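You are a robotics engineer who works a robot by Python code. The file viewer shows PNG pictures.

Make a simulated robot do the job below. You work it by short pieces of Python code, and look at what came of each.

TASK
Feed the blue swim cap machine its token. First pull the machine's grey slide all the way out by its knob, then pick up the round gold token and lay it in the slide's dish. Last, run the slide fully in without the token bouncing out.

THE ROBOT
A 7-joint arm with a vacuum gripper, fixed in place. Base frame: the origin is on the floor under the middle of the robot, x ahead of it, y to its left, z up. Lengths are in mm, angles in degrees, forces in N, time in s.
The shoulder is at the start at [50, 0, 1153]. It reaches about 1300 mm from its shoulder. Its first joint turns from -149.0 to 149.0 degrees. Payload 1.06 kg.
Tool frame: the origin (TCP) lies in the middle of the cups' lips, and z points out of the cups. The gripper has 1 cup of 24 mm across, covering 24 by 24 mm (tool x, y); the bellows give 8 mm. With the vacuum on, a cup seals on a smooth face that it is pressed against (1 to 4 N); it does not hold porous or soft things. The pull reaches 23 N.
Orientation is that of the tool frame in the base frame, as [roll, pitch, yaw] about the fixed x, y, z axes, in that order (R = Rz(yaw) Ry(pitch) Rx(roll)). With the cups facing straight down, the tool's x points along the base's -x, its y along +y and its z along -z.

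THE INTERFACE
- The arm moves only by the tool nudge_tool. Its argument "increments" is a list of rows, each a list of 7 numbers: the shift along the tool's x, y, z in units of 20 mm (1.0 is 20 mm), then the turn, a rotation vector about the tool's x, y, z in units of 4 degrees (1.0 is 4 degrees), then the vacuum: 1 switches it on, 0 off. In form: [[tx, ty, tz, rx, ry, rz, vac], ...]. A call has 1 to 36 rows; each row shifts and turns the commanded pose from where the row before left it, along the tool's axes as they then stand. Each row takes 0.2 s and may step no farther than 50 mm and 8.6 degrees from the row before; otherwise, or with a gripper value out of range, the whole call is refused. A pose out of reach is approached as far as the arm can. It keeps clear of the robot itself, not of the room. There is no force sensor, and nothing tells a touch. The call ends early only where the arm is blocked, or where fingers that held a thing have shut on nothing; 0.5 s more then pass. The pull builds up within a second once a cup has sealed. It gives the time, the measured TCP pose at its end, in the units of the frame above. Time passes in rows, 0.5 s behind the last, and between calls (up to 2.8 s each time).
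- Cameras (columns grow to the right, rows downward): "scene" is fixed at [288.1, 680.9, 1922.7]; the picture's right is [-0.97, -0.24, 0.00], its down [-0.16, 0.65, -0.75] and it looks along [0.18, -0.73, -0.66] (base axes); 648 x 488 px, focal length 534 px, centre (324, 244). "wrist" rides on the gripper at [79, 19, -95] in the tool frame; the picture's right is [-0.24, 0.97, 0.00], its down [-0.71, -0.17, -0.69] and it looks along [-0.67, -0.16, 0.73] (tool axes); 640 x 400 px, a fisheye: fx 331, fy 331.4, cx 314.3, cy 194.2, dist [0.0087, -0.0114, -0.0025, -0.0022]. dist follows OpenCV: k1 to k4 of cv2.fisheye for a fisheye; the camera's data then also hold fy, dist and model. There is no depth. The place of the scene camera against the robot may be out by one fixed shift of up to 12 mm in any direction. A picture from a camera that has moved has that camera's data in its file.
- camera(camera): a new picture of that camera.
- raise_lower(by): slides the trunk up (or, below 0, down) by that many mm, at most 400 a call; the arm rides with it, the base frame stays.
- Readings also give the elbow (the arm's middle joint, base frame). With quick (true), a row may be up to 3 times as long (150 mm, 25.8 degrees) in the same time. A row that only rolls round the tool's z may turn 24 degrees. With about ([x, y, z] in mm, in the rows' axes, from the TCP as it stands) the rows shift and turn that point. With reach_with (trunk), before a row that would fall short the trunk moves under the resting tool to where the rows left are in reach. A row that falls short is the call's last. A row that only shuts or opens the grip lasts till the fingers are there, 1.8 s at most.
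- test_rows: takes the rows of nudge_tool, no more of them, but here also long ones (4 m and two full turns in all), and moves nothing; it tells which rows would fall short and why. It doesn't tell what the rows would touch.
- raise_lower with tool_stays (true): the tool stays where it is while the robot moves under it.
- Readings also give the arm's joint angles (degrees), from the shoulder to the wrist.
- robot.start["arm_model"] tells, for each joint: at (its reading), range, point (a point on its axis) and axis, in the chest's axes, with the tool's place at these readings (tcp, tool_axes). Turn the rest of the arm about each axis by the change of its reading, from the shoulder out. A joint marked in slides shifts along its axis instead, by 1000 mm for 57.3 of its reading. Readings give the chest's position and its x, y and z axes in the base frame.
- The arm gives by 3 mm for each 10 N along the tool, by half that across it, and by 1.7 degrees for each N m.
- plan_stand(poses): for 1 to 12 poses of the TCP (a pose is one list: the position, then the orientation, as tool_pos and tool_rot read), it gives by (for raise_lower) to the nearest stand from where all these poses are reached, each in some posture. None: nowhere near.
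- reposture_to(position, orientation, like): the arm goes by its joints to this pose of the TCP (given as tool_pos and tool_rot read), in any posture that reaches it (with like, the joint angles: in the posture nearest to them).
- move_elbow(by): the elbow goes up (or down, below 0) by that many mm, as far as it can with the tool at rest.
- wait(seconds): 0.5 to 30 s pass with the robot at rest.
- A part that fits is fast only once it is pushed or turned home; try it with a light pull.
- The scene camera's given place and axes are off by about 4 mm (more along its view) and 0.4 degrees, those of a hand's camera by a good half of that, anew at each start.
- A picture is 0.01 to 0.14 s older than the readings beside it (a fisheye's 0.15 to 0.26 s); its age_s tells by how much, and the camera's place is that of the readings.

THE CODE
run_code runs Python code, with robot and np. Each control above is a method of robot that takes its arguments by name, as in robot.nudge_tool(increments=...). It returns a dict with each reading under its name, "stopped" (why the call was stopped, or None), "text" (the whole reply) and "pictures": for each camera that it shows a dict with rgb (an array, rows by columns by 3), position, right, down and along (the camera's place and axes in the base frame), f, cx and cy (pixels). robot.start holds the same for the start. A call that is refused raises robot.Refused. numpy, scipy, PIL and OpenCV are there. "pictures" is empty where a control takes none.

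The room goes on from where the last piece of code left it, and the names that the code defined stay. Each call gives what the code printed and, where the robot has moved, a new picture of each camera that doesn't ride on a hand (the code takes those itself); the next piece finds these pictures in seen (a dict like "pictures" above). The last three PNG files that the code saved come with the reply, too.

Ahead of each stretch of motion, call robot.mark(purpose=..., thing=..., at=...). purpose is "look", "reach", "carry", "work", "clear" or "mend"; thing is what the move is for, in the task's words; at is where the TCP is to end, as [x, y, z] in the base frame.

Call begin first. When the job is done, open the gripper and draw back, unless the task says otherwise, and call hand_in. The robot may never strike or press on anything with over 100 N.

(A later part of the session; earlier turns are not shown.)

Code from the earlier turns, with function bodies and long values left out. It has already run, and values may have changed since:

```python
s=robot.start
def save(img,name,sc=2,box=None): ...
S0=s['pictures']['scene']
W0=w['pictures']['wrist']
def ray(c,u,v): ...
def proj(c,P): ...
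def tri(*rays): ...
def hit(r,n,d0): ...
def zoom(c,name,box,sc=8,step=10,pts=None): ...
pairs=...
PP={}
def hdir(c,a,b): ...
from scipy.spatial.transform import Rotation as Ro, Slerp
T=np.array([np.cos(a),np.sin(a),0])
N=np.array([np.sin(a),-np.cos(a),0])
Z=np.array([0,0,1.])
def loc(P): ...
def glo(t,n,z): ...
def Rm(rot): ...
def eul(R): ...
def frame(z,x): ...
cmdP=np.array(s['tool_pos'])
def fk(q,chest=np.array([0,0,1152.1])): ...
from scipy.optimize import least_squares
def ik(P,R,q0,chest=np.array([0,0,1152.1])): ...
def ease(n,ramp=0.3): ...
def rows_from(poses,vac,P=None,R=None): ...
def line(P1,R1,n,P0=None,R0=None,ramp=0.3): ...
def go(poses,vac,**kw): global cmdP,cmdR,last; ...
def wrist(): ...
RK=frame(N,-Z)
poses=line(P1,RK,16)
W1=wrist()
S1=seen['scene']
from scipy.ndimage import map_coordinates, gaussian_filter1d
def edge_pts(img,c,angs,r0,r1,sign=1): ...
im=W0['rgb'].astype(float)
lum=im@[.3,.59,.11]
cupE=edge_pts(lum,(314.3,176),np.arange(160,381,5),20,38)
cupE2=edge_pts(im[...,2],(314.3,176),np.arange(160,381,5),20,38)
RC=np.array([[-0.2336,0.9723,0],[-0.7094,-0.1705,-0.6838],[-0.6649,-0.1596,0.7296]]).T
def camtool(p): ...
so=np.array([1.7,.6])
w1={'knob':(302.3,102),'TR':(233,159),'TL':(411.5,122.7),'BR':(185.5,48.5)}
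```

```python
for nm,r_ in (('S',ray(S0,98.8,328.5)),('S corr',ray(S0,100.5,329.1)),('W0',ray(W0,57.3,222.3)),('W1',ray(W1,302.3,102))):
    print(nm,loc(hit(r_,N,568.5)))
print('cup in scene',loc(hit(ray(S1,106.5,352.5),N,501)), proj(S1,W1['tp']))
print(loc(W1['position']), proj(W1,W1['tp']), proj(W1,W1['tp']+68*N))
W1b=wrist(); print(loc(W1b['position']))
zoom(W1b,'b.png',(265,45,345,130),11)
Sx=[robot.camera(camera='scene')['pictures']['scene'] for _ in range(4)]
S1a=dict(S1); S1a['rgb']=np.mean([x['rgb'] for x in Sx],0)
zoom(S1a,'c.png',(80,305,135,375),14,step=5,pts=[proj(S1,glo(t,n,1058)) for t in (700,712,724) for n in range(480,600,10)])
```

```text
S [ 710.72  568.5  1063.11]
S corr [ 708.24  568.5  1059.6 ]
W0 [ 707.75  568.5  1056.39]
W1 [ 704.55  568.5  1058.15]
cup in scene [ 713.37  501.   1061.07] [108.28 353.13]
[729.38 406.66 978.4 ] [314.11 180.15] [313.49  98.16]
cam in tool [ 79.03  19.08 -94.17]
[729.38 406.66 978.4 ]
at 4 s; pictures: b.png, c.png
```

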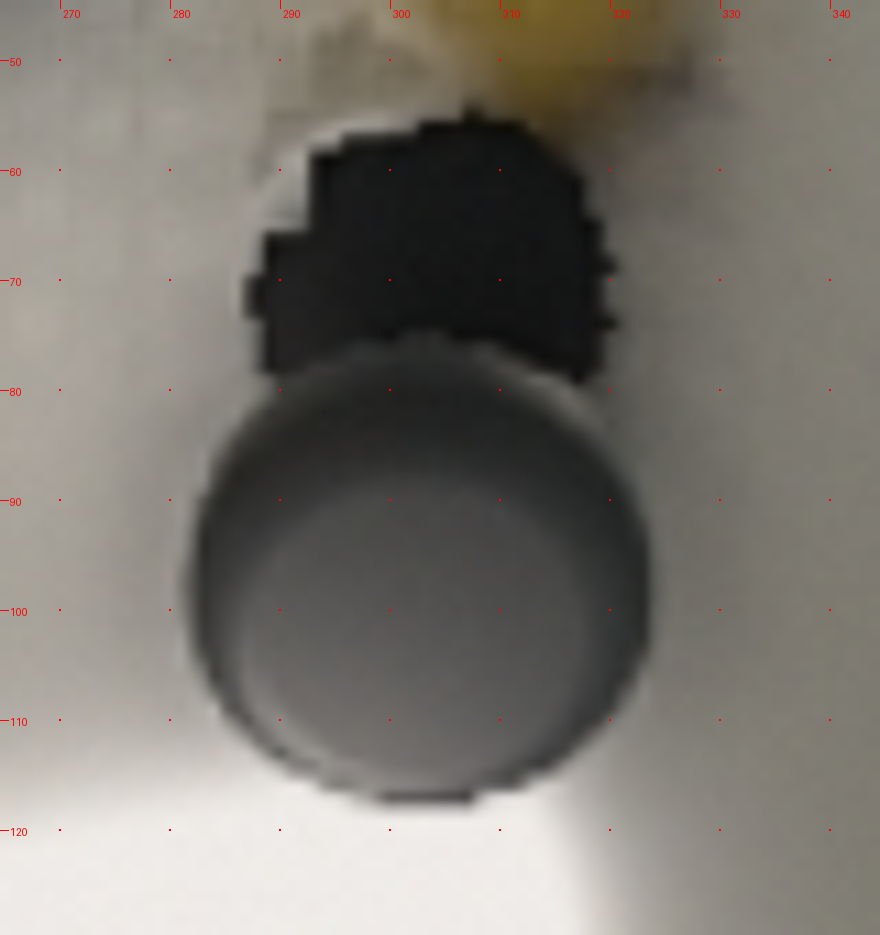

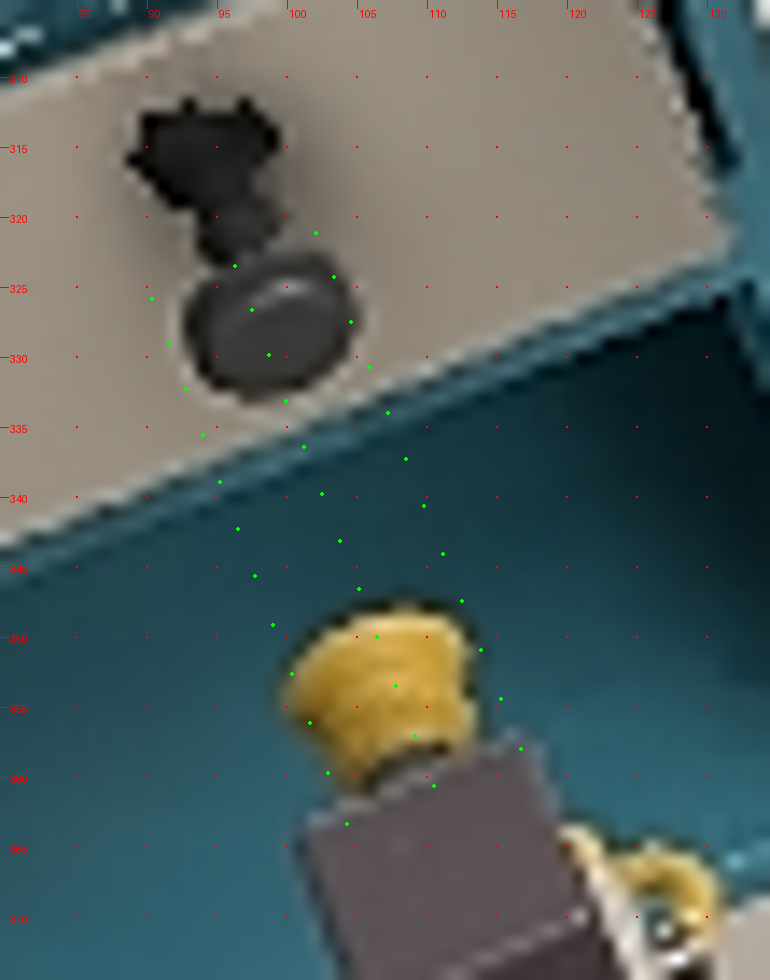

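```python
RK2=Ro.from_euler('z',-0.4,degrees=True).as_matrix()@RK
go(line(cmdP+glo(-6,46,0.7),RK2,5),0)
W2=wrist(); print(loc(W2['position']))
zoom(W2,'a.png',(265,90,365,200),9)
save(W2['rgb'],'w.png')
def scene(n=4):
    Sx=[robot.camera(camera='scene')['pictures']['scene'] for _ in range(n)]
    c=dict(Sx[0]); c['rgb']=np.mean([x['rgb'] for x in Sx],0); return c
S2=scene()
zoom(S2,'c.png',(80,305,135,375),14,step=5,pts=[proj(S1,glo(t,n,1058)) for t in (700,712,724) for n in range(480,600,10)])
```

```text
t: 5.1
tool_pos: [883.9, 115.0, 1057.8]
tool_rot: [-84.4, 89.8, -129.4]
joint angles: [-19.9, 82.7, 9.5, 5.8, -93.4, -65.0, 97.7]
elbow: [649.4, 218.9, 1073.8]
joints allow a turn about the tool's z of: [70.0, -270.0]
trunk travel left (down, up): [-648.0, 62.0]
chest position: [-0.6, 0.1, 1152.1]
chest axes: [[1.0, 0.0, 0.0], [0.0, 1.0, -0.0001], [0.0, 0.0001, 1.0]]
stopped None cmd [ 703.   546.  1058.2] meas [ 703.47  547.39 1057.8 ] rot err [-0.1  -0.02 -0.2 ]
cam in tool [ 78.1   19.65 -94.78]
[723.34 452.74 979.6 ]
at 5 s; pictures: scene, a.png, w.png, c.png
```

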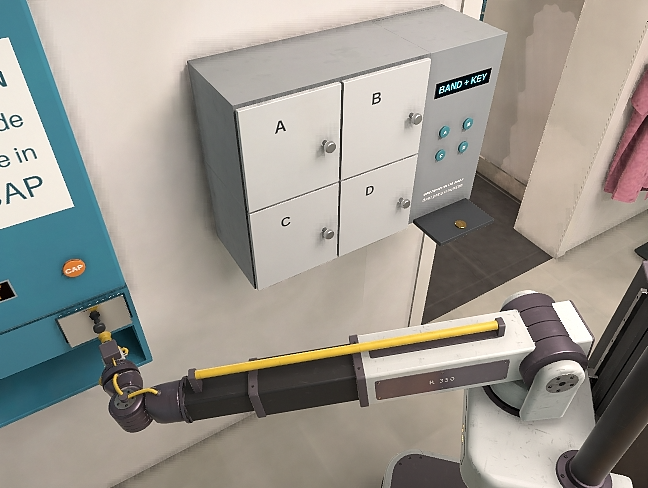

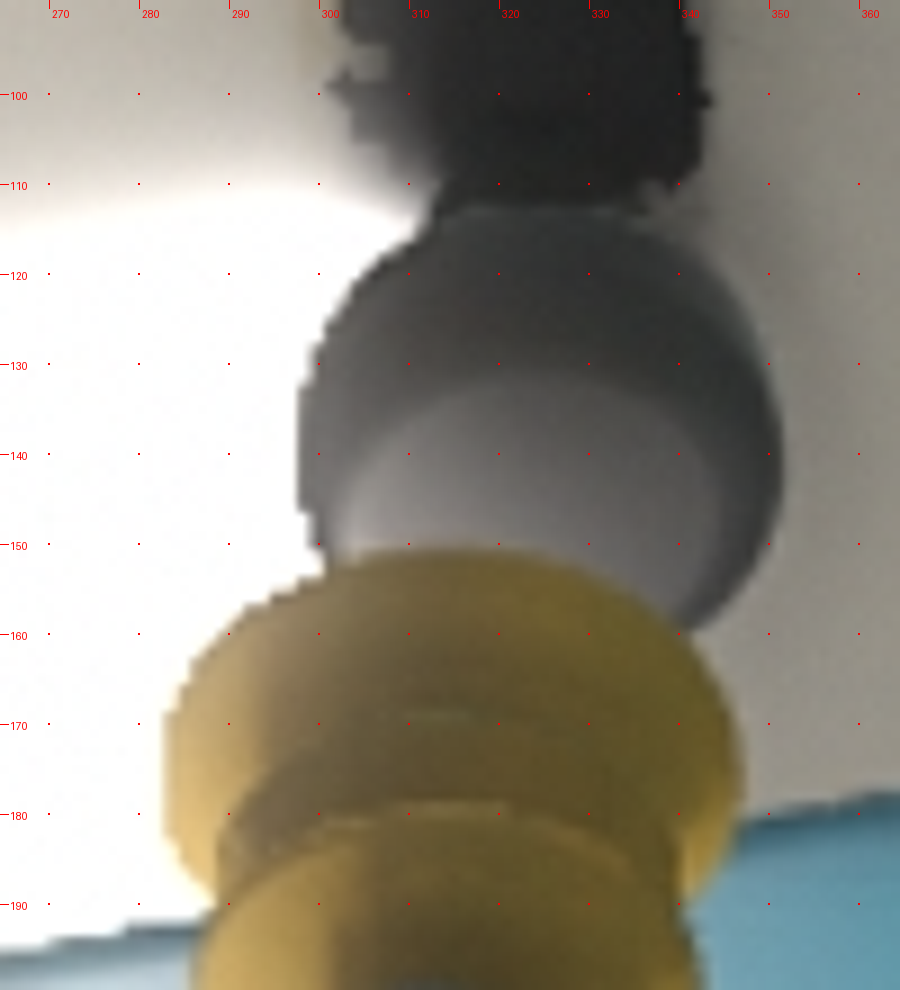

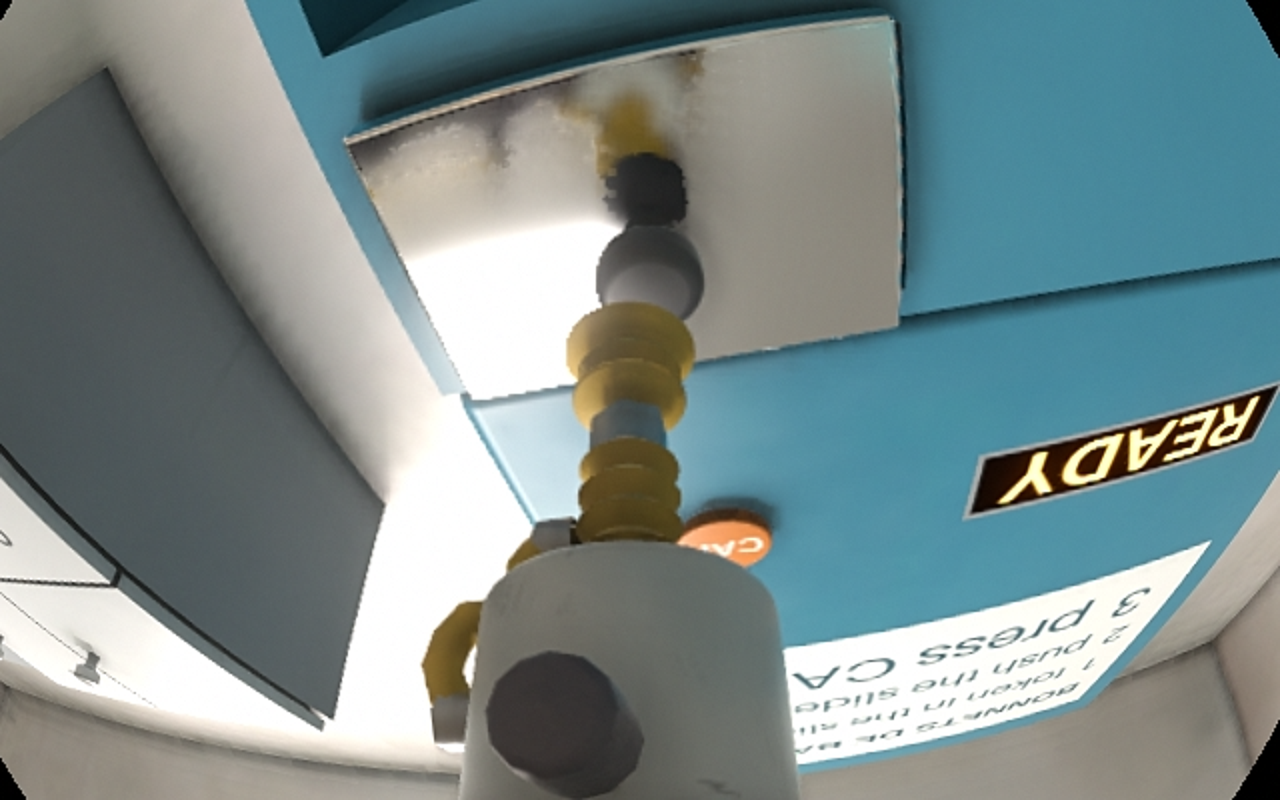

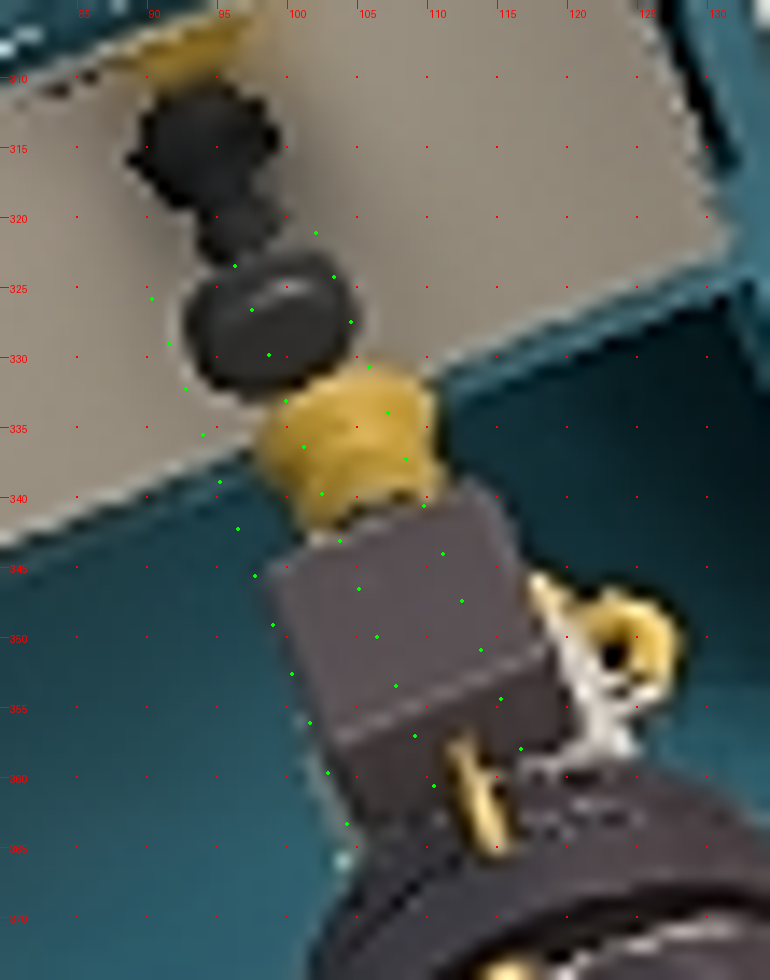

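```python
def snap(c,pts,w=3,k=8):
    lum=np.asarray(c['rgb'],float); out=[]
    for (a,b) in zip(pts[:-1],pts[1:]):
        a=np.array(a,float);b=np.array(b,float);d=(b-a)/np.linalg.norm(b-a);nn=np.array([-d[1],d[0]])
        for u in np.linspace(.1,.9,k):
            p=a+(b-a)*u; r=np.arange(-w,w,.1)
            g=0
            for ch in range(3):
                v=np.mean([map_coordinates(lum[...,ch],[p[1]+j*d[1]+r*nn[1],p[0]+j*d[0]+r*nn[0]],order=1,mode='nearest') for j in (-2,-1,0,1,2)],0)
                g=g+gaussian_filter1d(v,6,order=1,mode='nearest')**2
            out.append(p+r[np.argmax(g)]*nn)
    return np.array(out)
h=lambda L:[(x/2-.25,y/2-.25) for x,y in L]
L1=[('T',h([(467,318),(640,279),(822,246)])),('T',h([(778,582),(980,542),(1168,491)])),('Z',h([(299,2),(368,160),(440,318)])),('Z',h([(131,60),(190,190),(260,312),(380,481)])),('N',h([(2,140),(65,98),(130,60)])),('N',h([(381,483),(358,580),(332,678)])),('Z',h([(1168,493),(1115,585),(1056,666)])),('T',h([(372,92),(520,44),(700,2)]))]
L2=[('T',h([(472,401),(565,385)])+[None]+h([(700,360),(897,325)])),('T',h([(787,646),(1000,602),(1211,541)])),('Z',h([(246,2),(338,200),(442,392)])),('Z',h([(108,69),(172,205),(250,335),(384,503)])),('N',h([(2,140),(55,102),(107,68)])),('N',h([(385,505),(361,610),(333,716)])),('Z',h([(1211,543),(1148,635),(1077,718)])),('T',h([(346,138),(520,78),(700,37),(888,14)]))]
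def fitrot(c,L,name):
    EE=[]
    for ax,p in L:
        if None in p: i=p.index(None); e=np.r_[snap(c,p[:i]),snap(c,p[i+1:])]
        else: e=snap(c,p)
        EE.append((ax,e,np.array([ray(c,*q)[1] for q in e])))
    def f(x):
        Rx=Ro.from_rotvec(np.radians(glo(*x))).as_matrix(); res=[]
        for ax,e,d in EE:
            A={'T':T,'N':N,'Z':Z}[ax]; dd=d@Rx.T; m=dd.mean(0); n=np.cross(A,m); n/=np.linalg.norm(n); res+=list(331*dd@n)
        return res
    r=least_squares(f,[0,0,0],loss='soft_l1',f_scale=.3); print('rot about t,n,z',r.x,np.std(r.fun),np.median(np.abs(r.fun)))
    zoom(c,name,(0,0,640,400),2,step=100,pts=np.vstack([e for _,e,_ in EE]))
    return r.x
fitrot(W1,L1,'a.png');fitrot(W2,L2,'b.png')
print(loc(hit(ray(W2,323.3,147),N,568.5)), tri(ray(W2,323.3,147),ray(W1,302.3,102)))
for k,(a_,b_) in {'TR':((233,159),(235.2,200.5)),'TL':((411.5,122.7),(449,162.5)),'BR':((185.5,48.5),(173.5,72.5))}.items():
    print(k,loc(hit(ray(W1,*a_),N,593.5)),loc(hit(ray(W2,*b_),N,593.5)))
print(loc(hit(ray(W2,447,10),N,593.5)))
```

```text
rot about t,n,z [ 0.49 -0.31  0.35] 0.40560441792249347 0.06988133467054297
rot about t,n,z [0.22 0.07 0.13] 1.2726588879009164 0.23610479739217793
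[ 707.88  568.5  1059.72] (array([ 894.01,  111.12, 1052.33]), [1.5518227366993909, 1.5518227366996469])
TR [ 640.95  593.5  1101.69] [ 644.25  593.5  1102.88]
TL [ 768.06  593.5  1100.9 ] [ 772.05  593.5  1101.95]
BR [ 642.72  593.5  1015.37] [ 645.67  593.5  1016.84]
[ 772.48  593.5  1016.21]
at 5 s; pictures: a.png, b.png
```

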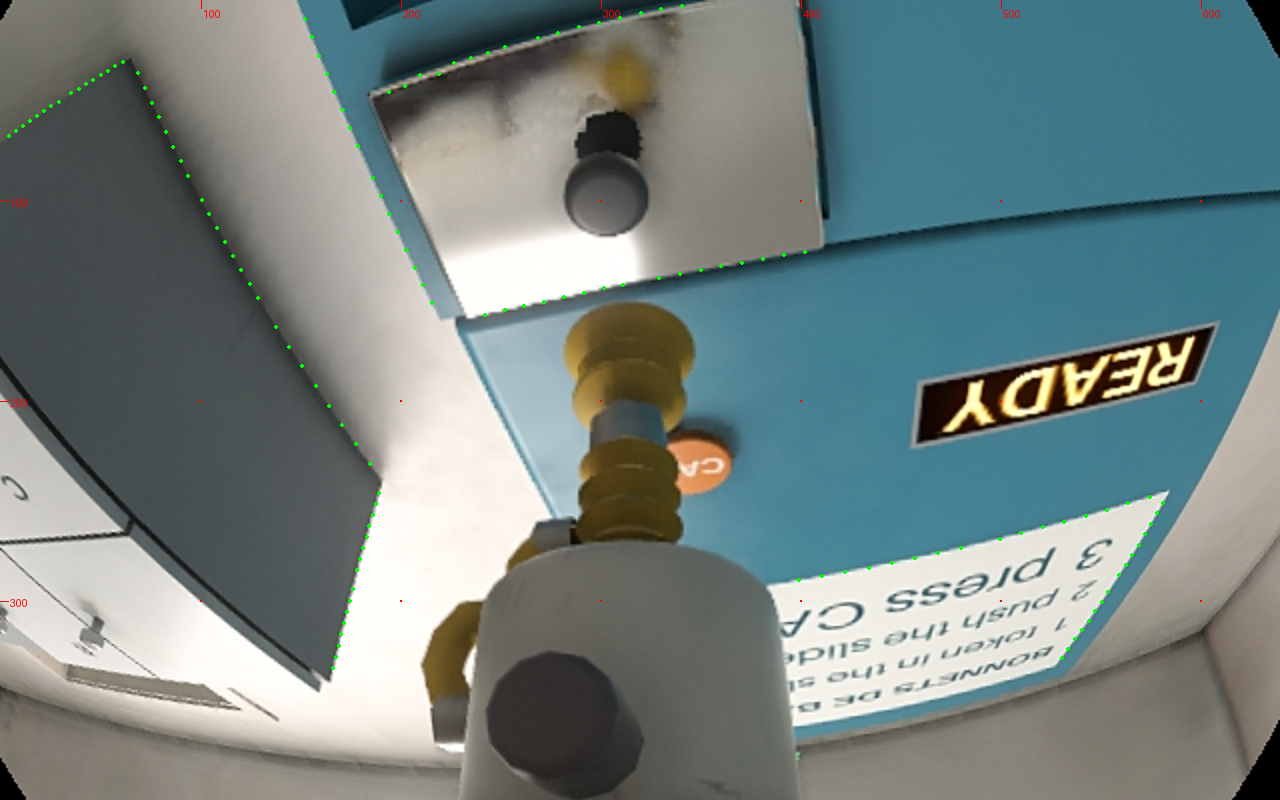

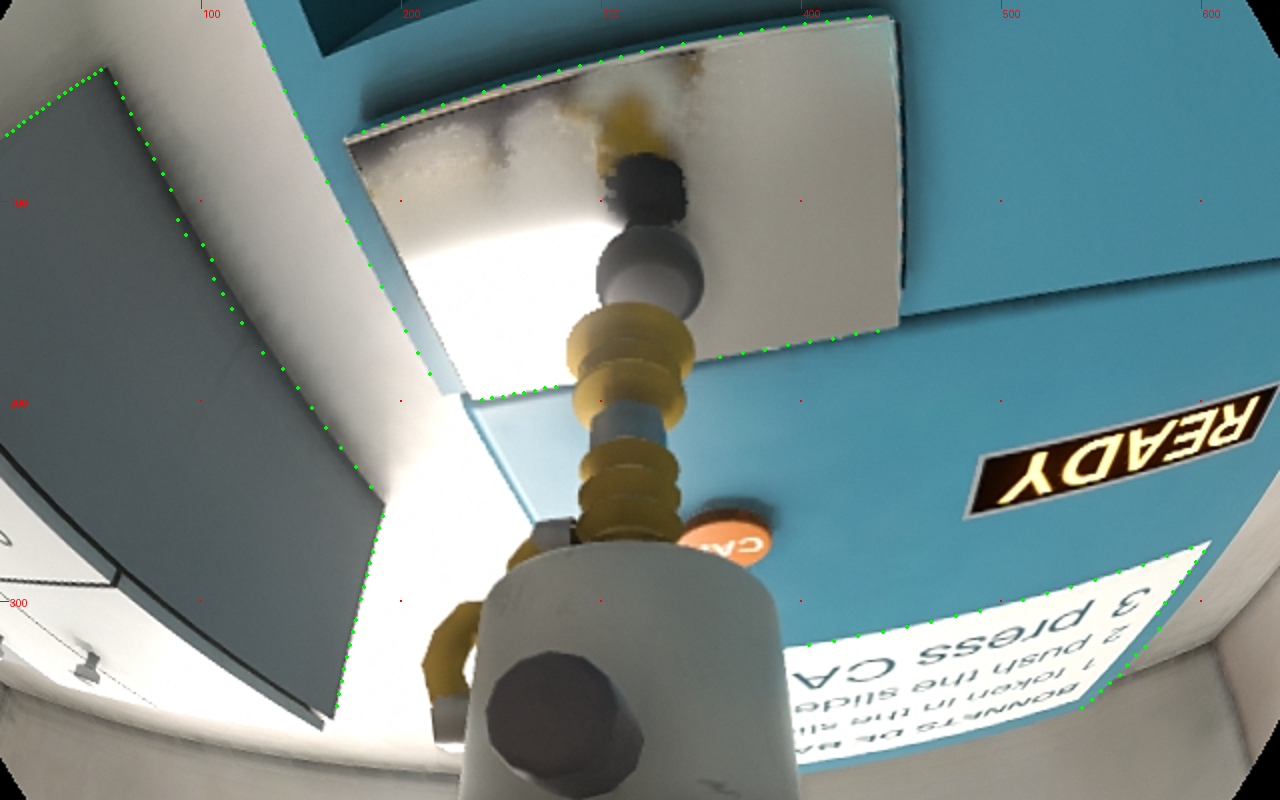

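```python
base=cmdP.copy()
steps=[(1.2,3,.4),(3,8,1),(4,13,1.3),(4,17.5,1.3),(4,21,1.3),(4,23,1.3),(4,23.5,1.3)]
robot.mark(purpose='reach',thing="the slide's knob",at=[float(x) for x in base+glo(*steps[-1])])
go([(base+glo(*q),RK2) for q in steps],[0,0,0,0,1,1,1])
W3=wrist(); print(loc(W3['position']))
zoom(W3,'a.png',(265,100,365,210),9)
save(W3['rgb'],'w.png')
S3=scene()
zoom(S3,'c.png',(80,305,135,375),14,step=5,pts=[proj(S1,glo(t,n,1058)) for t in (700,712,724) for n in range(480,600,10)])
```

```text
t: 6.7
tool_pos: [898.7, 102.9, 1061.1]
tool_rot: [-103.0, 89.8, -147.6]
joint angles: [-18.5, 83.0, 9.8, 6.1, -93.4, -63.6, 97.5]
elbow: [671.4, 207.5, 1071.6]
joints allow a turn about the tool's z of: [70.0, -270.0]
trunk travel left (down, up): [-648.0, 62.0]
chest position: [-0.5, 0.5, 1153.6]
chest axes: [[1.0, 0.0004, 0.0007], [-0.0004, 1.0, -0.0003], [-0.0007, 0.0003, 1.0]]
stopped None cmd [ 707.   569.5 1059.5] meas [ 705.28  566.42 1061.1 ] rot err [-0.5   0.04 -0.2 ]
cam in tool [ 79.91  20.38 -94.34]
[725.22 471.98 981.2 ]
at 7 s; pictures: scene, a.png, w.png, c.png
```

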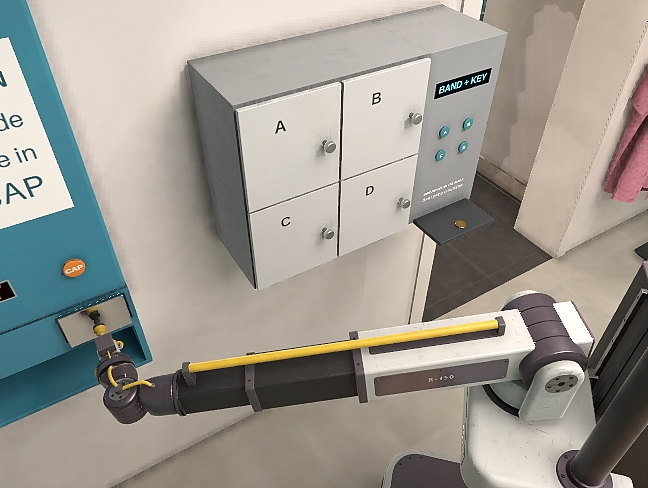

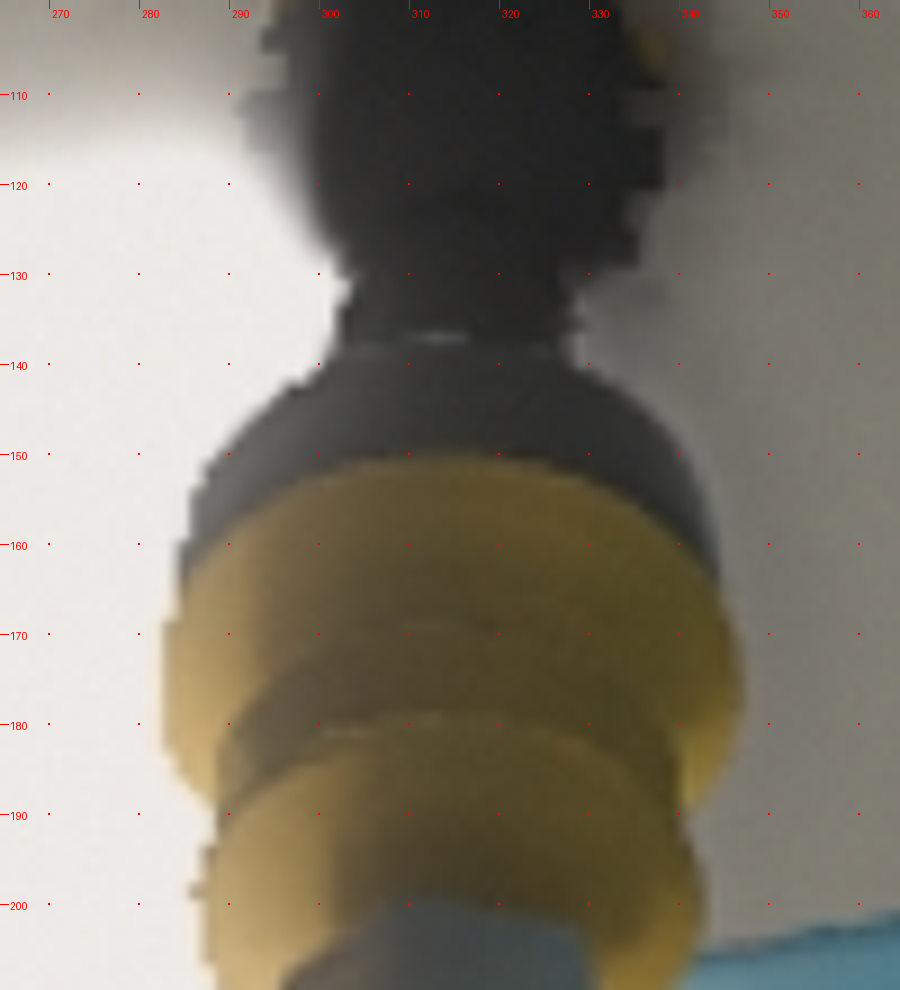

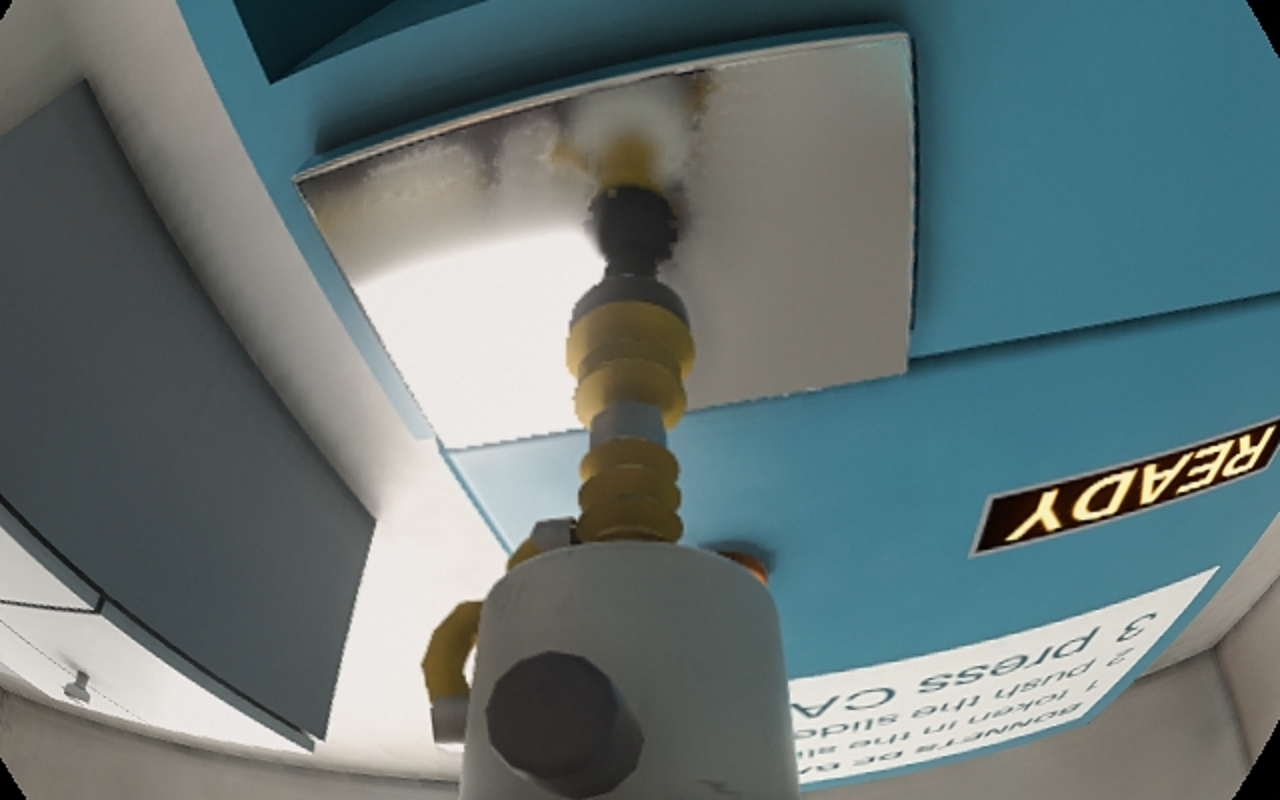

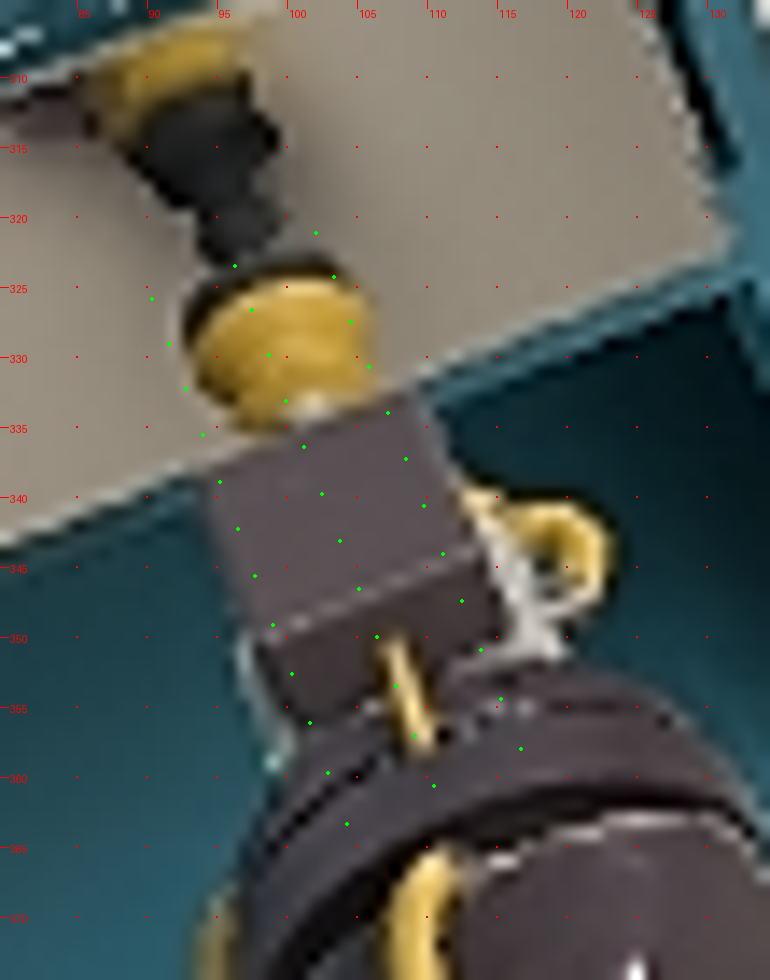

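```python
KP=cmdP.copy()   # commanded pose pressed on the shut slide
robot.mark(purpose='work',thing="the grey slide",at=[float(x) for x in KP+glo(0,-54,0)])
go([(cmdP+glo(0,-.7,0),RK2),(cmdP+glo(0,-1.5,0),RK2)]+line(KP+glo(-.5,-54,0),RK2,9,P0=cmdP+glo(0,-1.5,0)),1)
W4=wrist(); print(loc(W4['position']))
zoom(W4,'a.png',(265,100,365,210),9)
save(W4['rgb'],'w.png')
S4=scene()
zoom(S4,'c.png',(40,270,170,400),8)
```

```text
t: 9.2
tool_pos: [864.0, 140.3, 1061.0]
tool_rot: [-113.7, 89.7, -158.7]
joint angles: [-22.1, 82.8, 9.2, 5.6, -92.9, -67.2, 97.5]
elbow: [633.5, 238.5, 1073.0]
joints allow a turn about the tool's z of: [70.0, -270.0]
trunk travel left (down, up): [-648.0, 62.0]
chest position: [0.5, -1.0, 1152.6]
chest axes: [[1.0, 0.0, 0.0001], [0.0, 1.0, 0.0001], [-0.0001, -0.0001, 1.0]]
stopped None cmd [ 706.5  515.5 1059.5] meas [ 707.46  515.44 1061.  ] rot err [-0.1   0.12 -0.27]
cam in tool [ 80.41  17.85 -93.81]
[725.42 421.56 980.7 ]
at 9 s; pictures: scene, a.png, w.png, c.png
```

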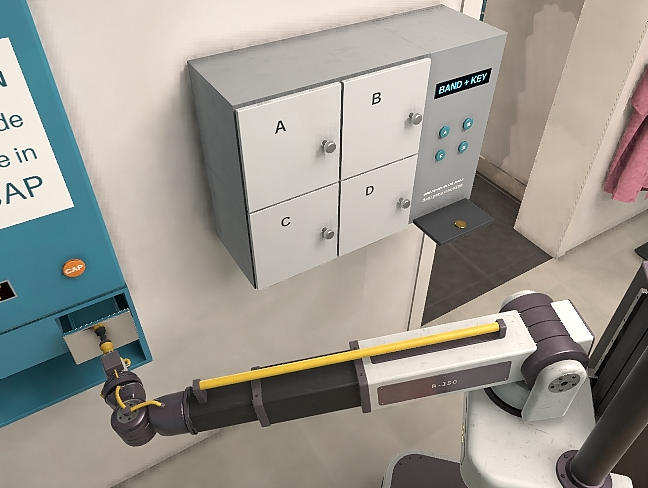

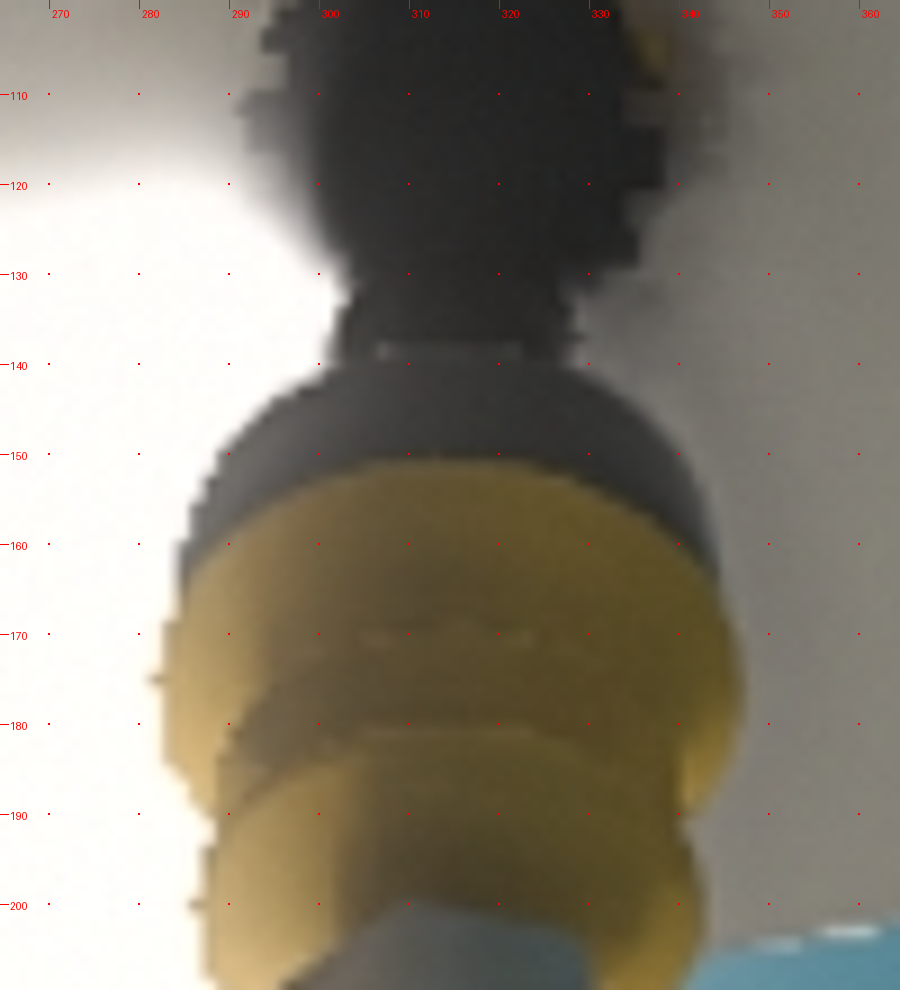

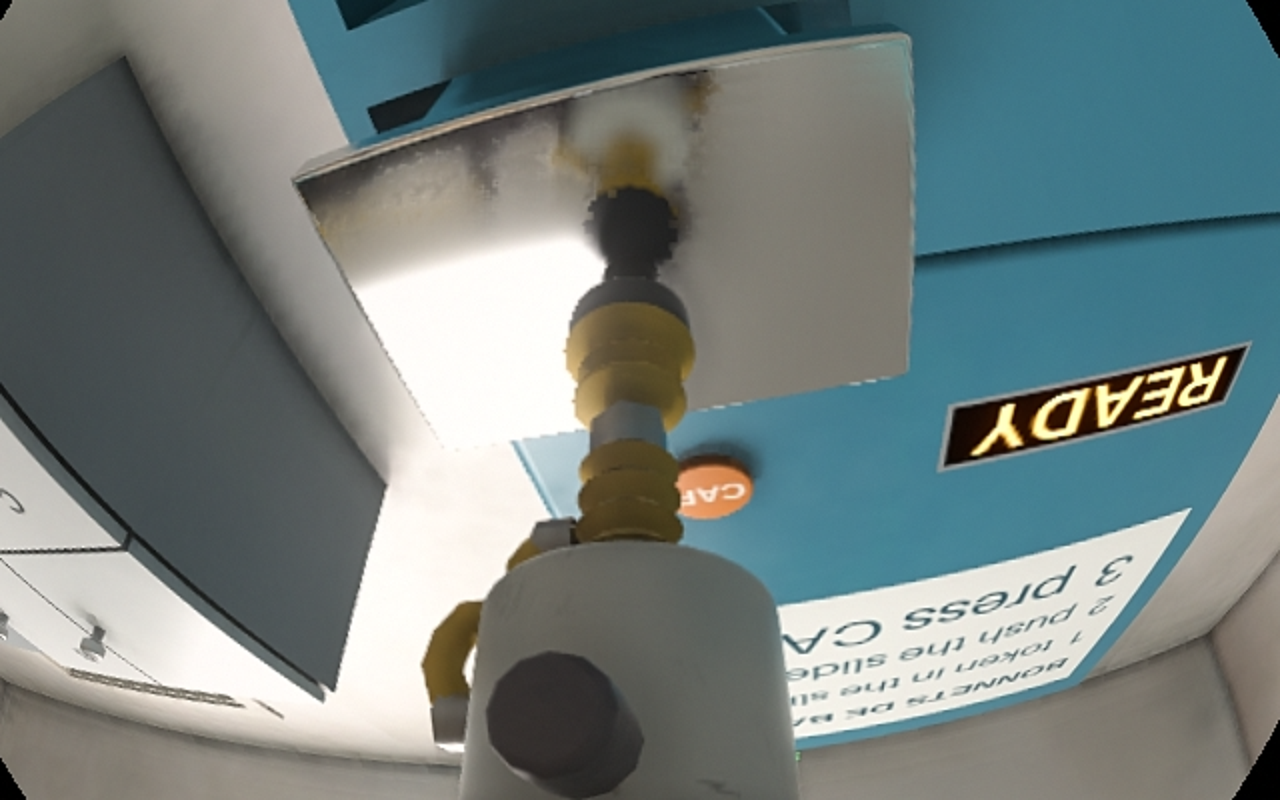

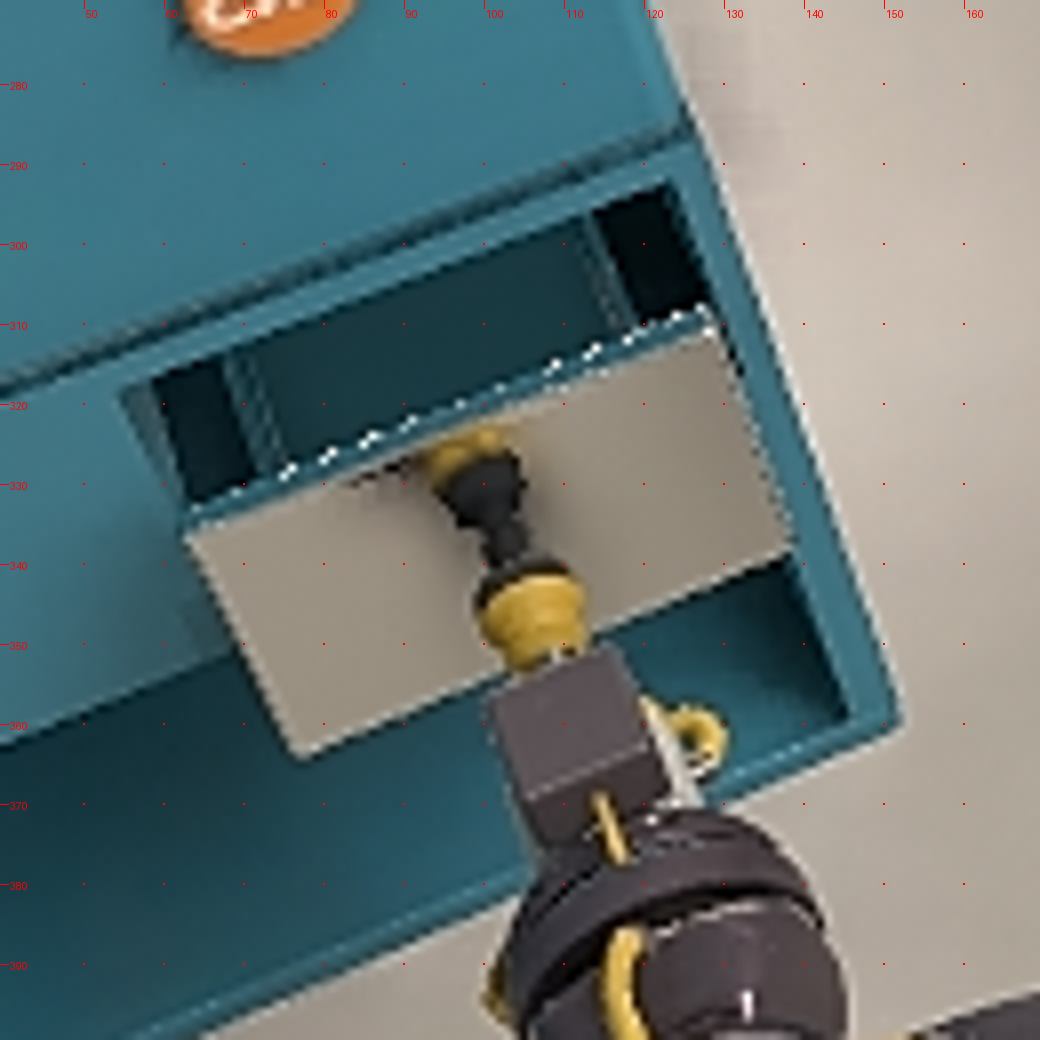

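```python
def look(tag=None):
    Wc=wrist(); print('cam',loc(Wc['position']))
    save(Wc['rgb'],'w.png')
    Sc=scene(); zoom(Sc,'c.png',(40,280,180,420),7)
    return Wc,Sc
go(line(KP+glo(-.7,-94,0),RK2,8),1)
W5,S5=look()
```

```text
t: 11.3
tool_pos: [837.4, 166.5, 1060.6]
tool_rot: [-109.2, 89.7, -154.1]
joint angles: [-25.1, 82.7, 8.8, 5.2, -92.6, -70.1, 97.5]
elbow: [609.9, 261.4, 1076.0]
joints allow a turn about the tool's z of: [70.0, -270.0]
trunk travel left (down, up): [-648.0, 62.0]
chest position: [0.6, -0.8, 1152.6]
chest axes: [[1.0, -0.0001, 0.0001], [0.0001, 1.0, -0.0001], [-0.0001, 0.0001, 1.0]]
stopped None cmd [ 706.3  475.5 1059.5] meas [ 707.37  478.11 1060.6 ] rot err [-0.2   0.1  -0.28]
cam in tool [ 79.77  18.95 -96.  ]
cam [726.26 382.04 980.9 ]
at 11 s; pictures: scene, w.png, c.png
```

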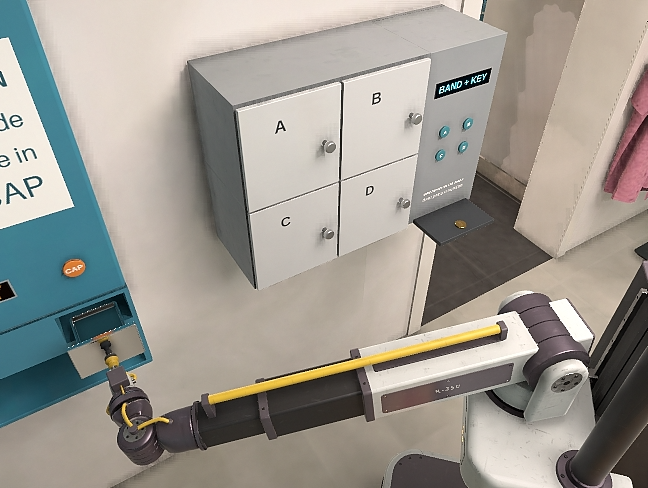

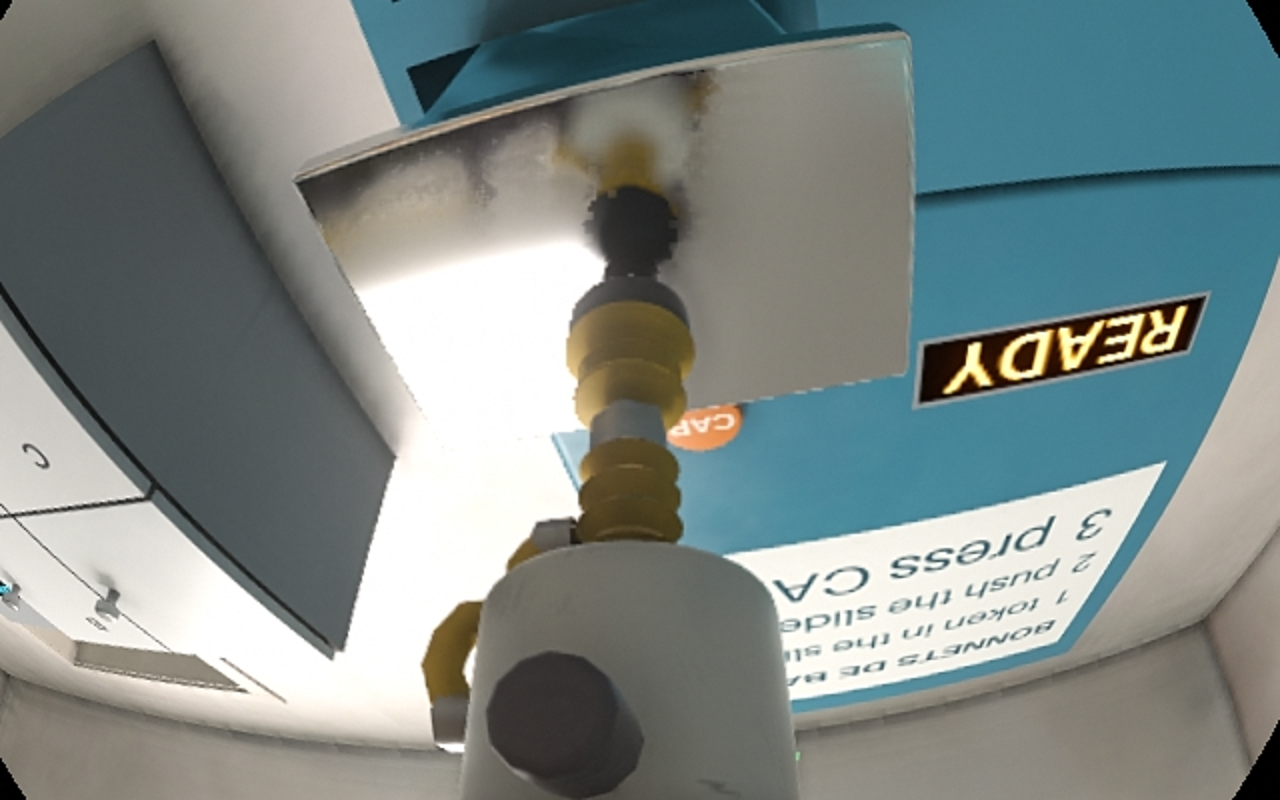

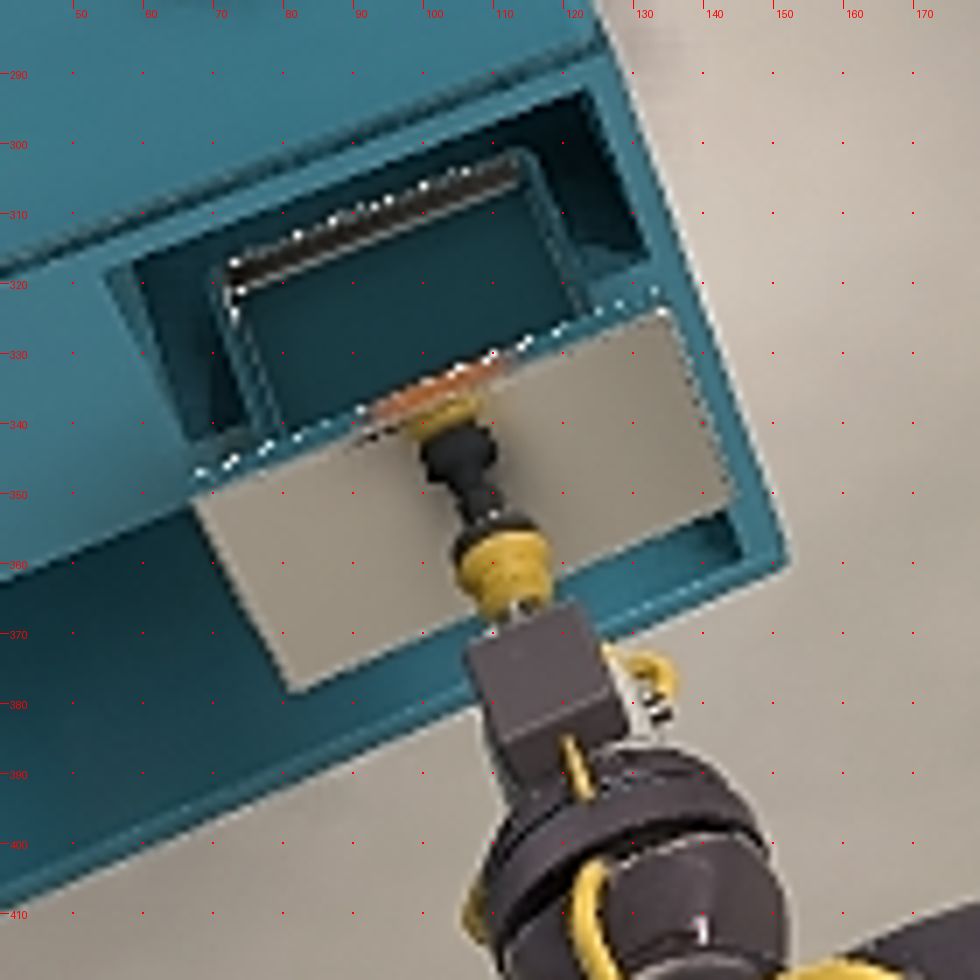

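```python
zoom(W5,'a.png',(140,0,470,110),4)
for z in (1020,1025,1030,1035):
    print(z,[loc(hit(ray(W5,*p),Z,z)) for p in [(240,22.5),(214,56),(375,0),(392.5,16.5)]])
print('opening',[loc(hit(ray(W5,*p),N,603)) for p in [(203,33),(240,22)]])
def sray(u,v): return ray(S0,u+so[0],v+so[1])
for z in (1030,1040,1050,1060):
    print(z,[loc(hit(sray(*p),Z,z)) for p in [(69.5,317.5),(115,300.3),(74,322),(113.5,306.5)]])
print('opening',[loc(hit(sray(*p),N,603)) for p in [(54.5,318.5),(123.5,292.3),(132.3,316.5),(66.5,343)]])
```

```text
1020 [array([ 665.29,  605.25, 1020.  ]), array([ 666.36,  535.4 , 1020.  ]), array([ 752.  ,  577.12, 1020.  ]), array([ 752.73,  532.36, 1020.  ])]
1025 [array([ 657.5 ,  633.79, 1025.  ]), array([ 658.7 ,  555.02, 1025.  ]), array([ 755.29,  602.07, 1025.  ]), array([ 756.11,  551.58, 1025.  ])]
1030 [array([ 649.7 ,  662.33, 1030.  ]), array([ 651.05,  574.63, 1030.  ]), array([ 758.58,  627.01, 1030.  ]), array([ 759.5,  570.8, 1030. ])]
1035 [array([ 641.91,  690.88, 1035.  ]), array([ 643.39,  594.24, 1035.  ]), array([ 761.87,  651.96, 1035.  ]), array([ 762.88,  590.03, 1035.  ])]
opening [array([ 638.61,  603.  , 1018.44]), array([ 666.02,  603.  , 1019.27])]
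1030 [array([ 755.32,  661.79, 1030.  ]), array([ 657.14,  660.3 , 1030.  ]), array([ 749.88,  643.61, 1030.  ]), array([ 665.11,  643.51, 1030.  ])]
1040 [array([ 754.55,  651.31, 1040.  ]), array([ 657.47,  649.83, 1040.  ]), array([ 749.18,  633.33, 1040.  ]), array([ 665.35,  633.23, 1040.  ])]
1050 [array([ 753.78,  640.82, 1050.  ]), array([ 657.8 ,  639.36, 1050.  ]), array([ 748.47,  623.05, 1050.  ]), array([ 665.59,  622.95, 1050.  ])]
1060 [array([ 753.01,  630.34, 1060.  ]), array([ 658.13,  628.9 , 1060.  ]), array([ 747.76,  612.77, 1060.  ]), array([ 665.83,  612.67, 1060.  ])]
opening [array([ 776.21,  603.  , 1098.53]), array([ 637.84,  603.  , 1097.46]), array([ 637.68,  603.  , 1019.68]), array([ 777.03,  603.  , 1020.32])]
at 11 s; pictures: a.png
```

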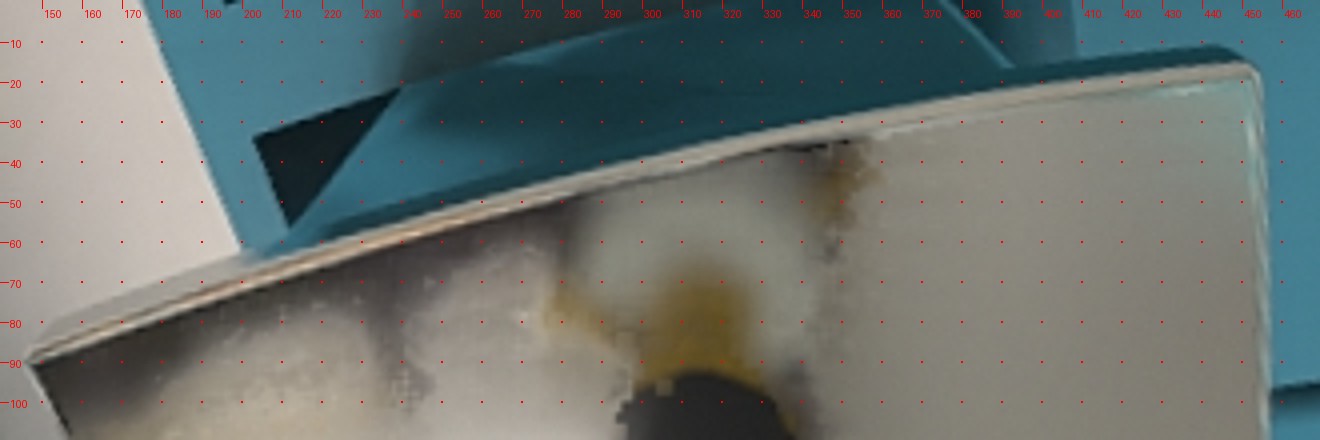

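```python
go(line(KP+glo(-.3,-112,0.3),RK2,5),1)
W6,S6=look()
print('lag',loc(W6['position'])[1]-loc(cmdP)[1]+93.4)
```

```text
t: 12.8
tool_pos: [822.0, 180.5, 1060.4]
tool_rot: [-107.0, 89.6, -152.0]
joint angles: [-26.4, 82.6, 8.6, 5.0, -92.4, -71.4, 97.5]
elbow: [597.6, 273.6, 1077.0]
joints allow a turn about the tool's z of: [70.0, -270.0]
trunk travel left (down, up): [-648.0, 62.0]
chest position: [0.9, -0.8, 1152.6]
chest axes: [[1.0, -0.0001, -0.0002], [0.0001, 1.0, -0.0001], [0.0002, 0.0001, 1.0]]
stopped None cmd [ 706.7  457.5 1059.8] meas [ 706.49  457.31 1060.4 ] rot err [-0.1   0.12 -0.38]
cam in tool [ 79.17  19.2  -93.74]
cam [725.65 363.51 981.3 ]
lag -0.5903266874554731
at 13 s; pictures: scene, w.png, c.png
```

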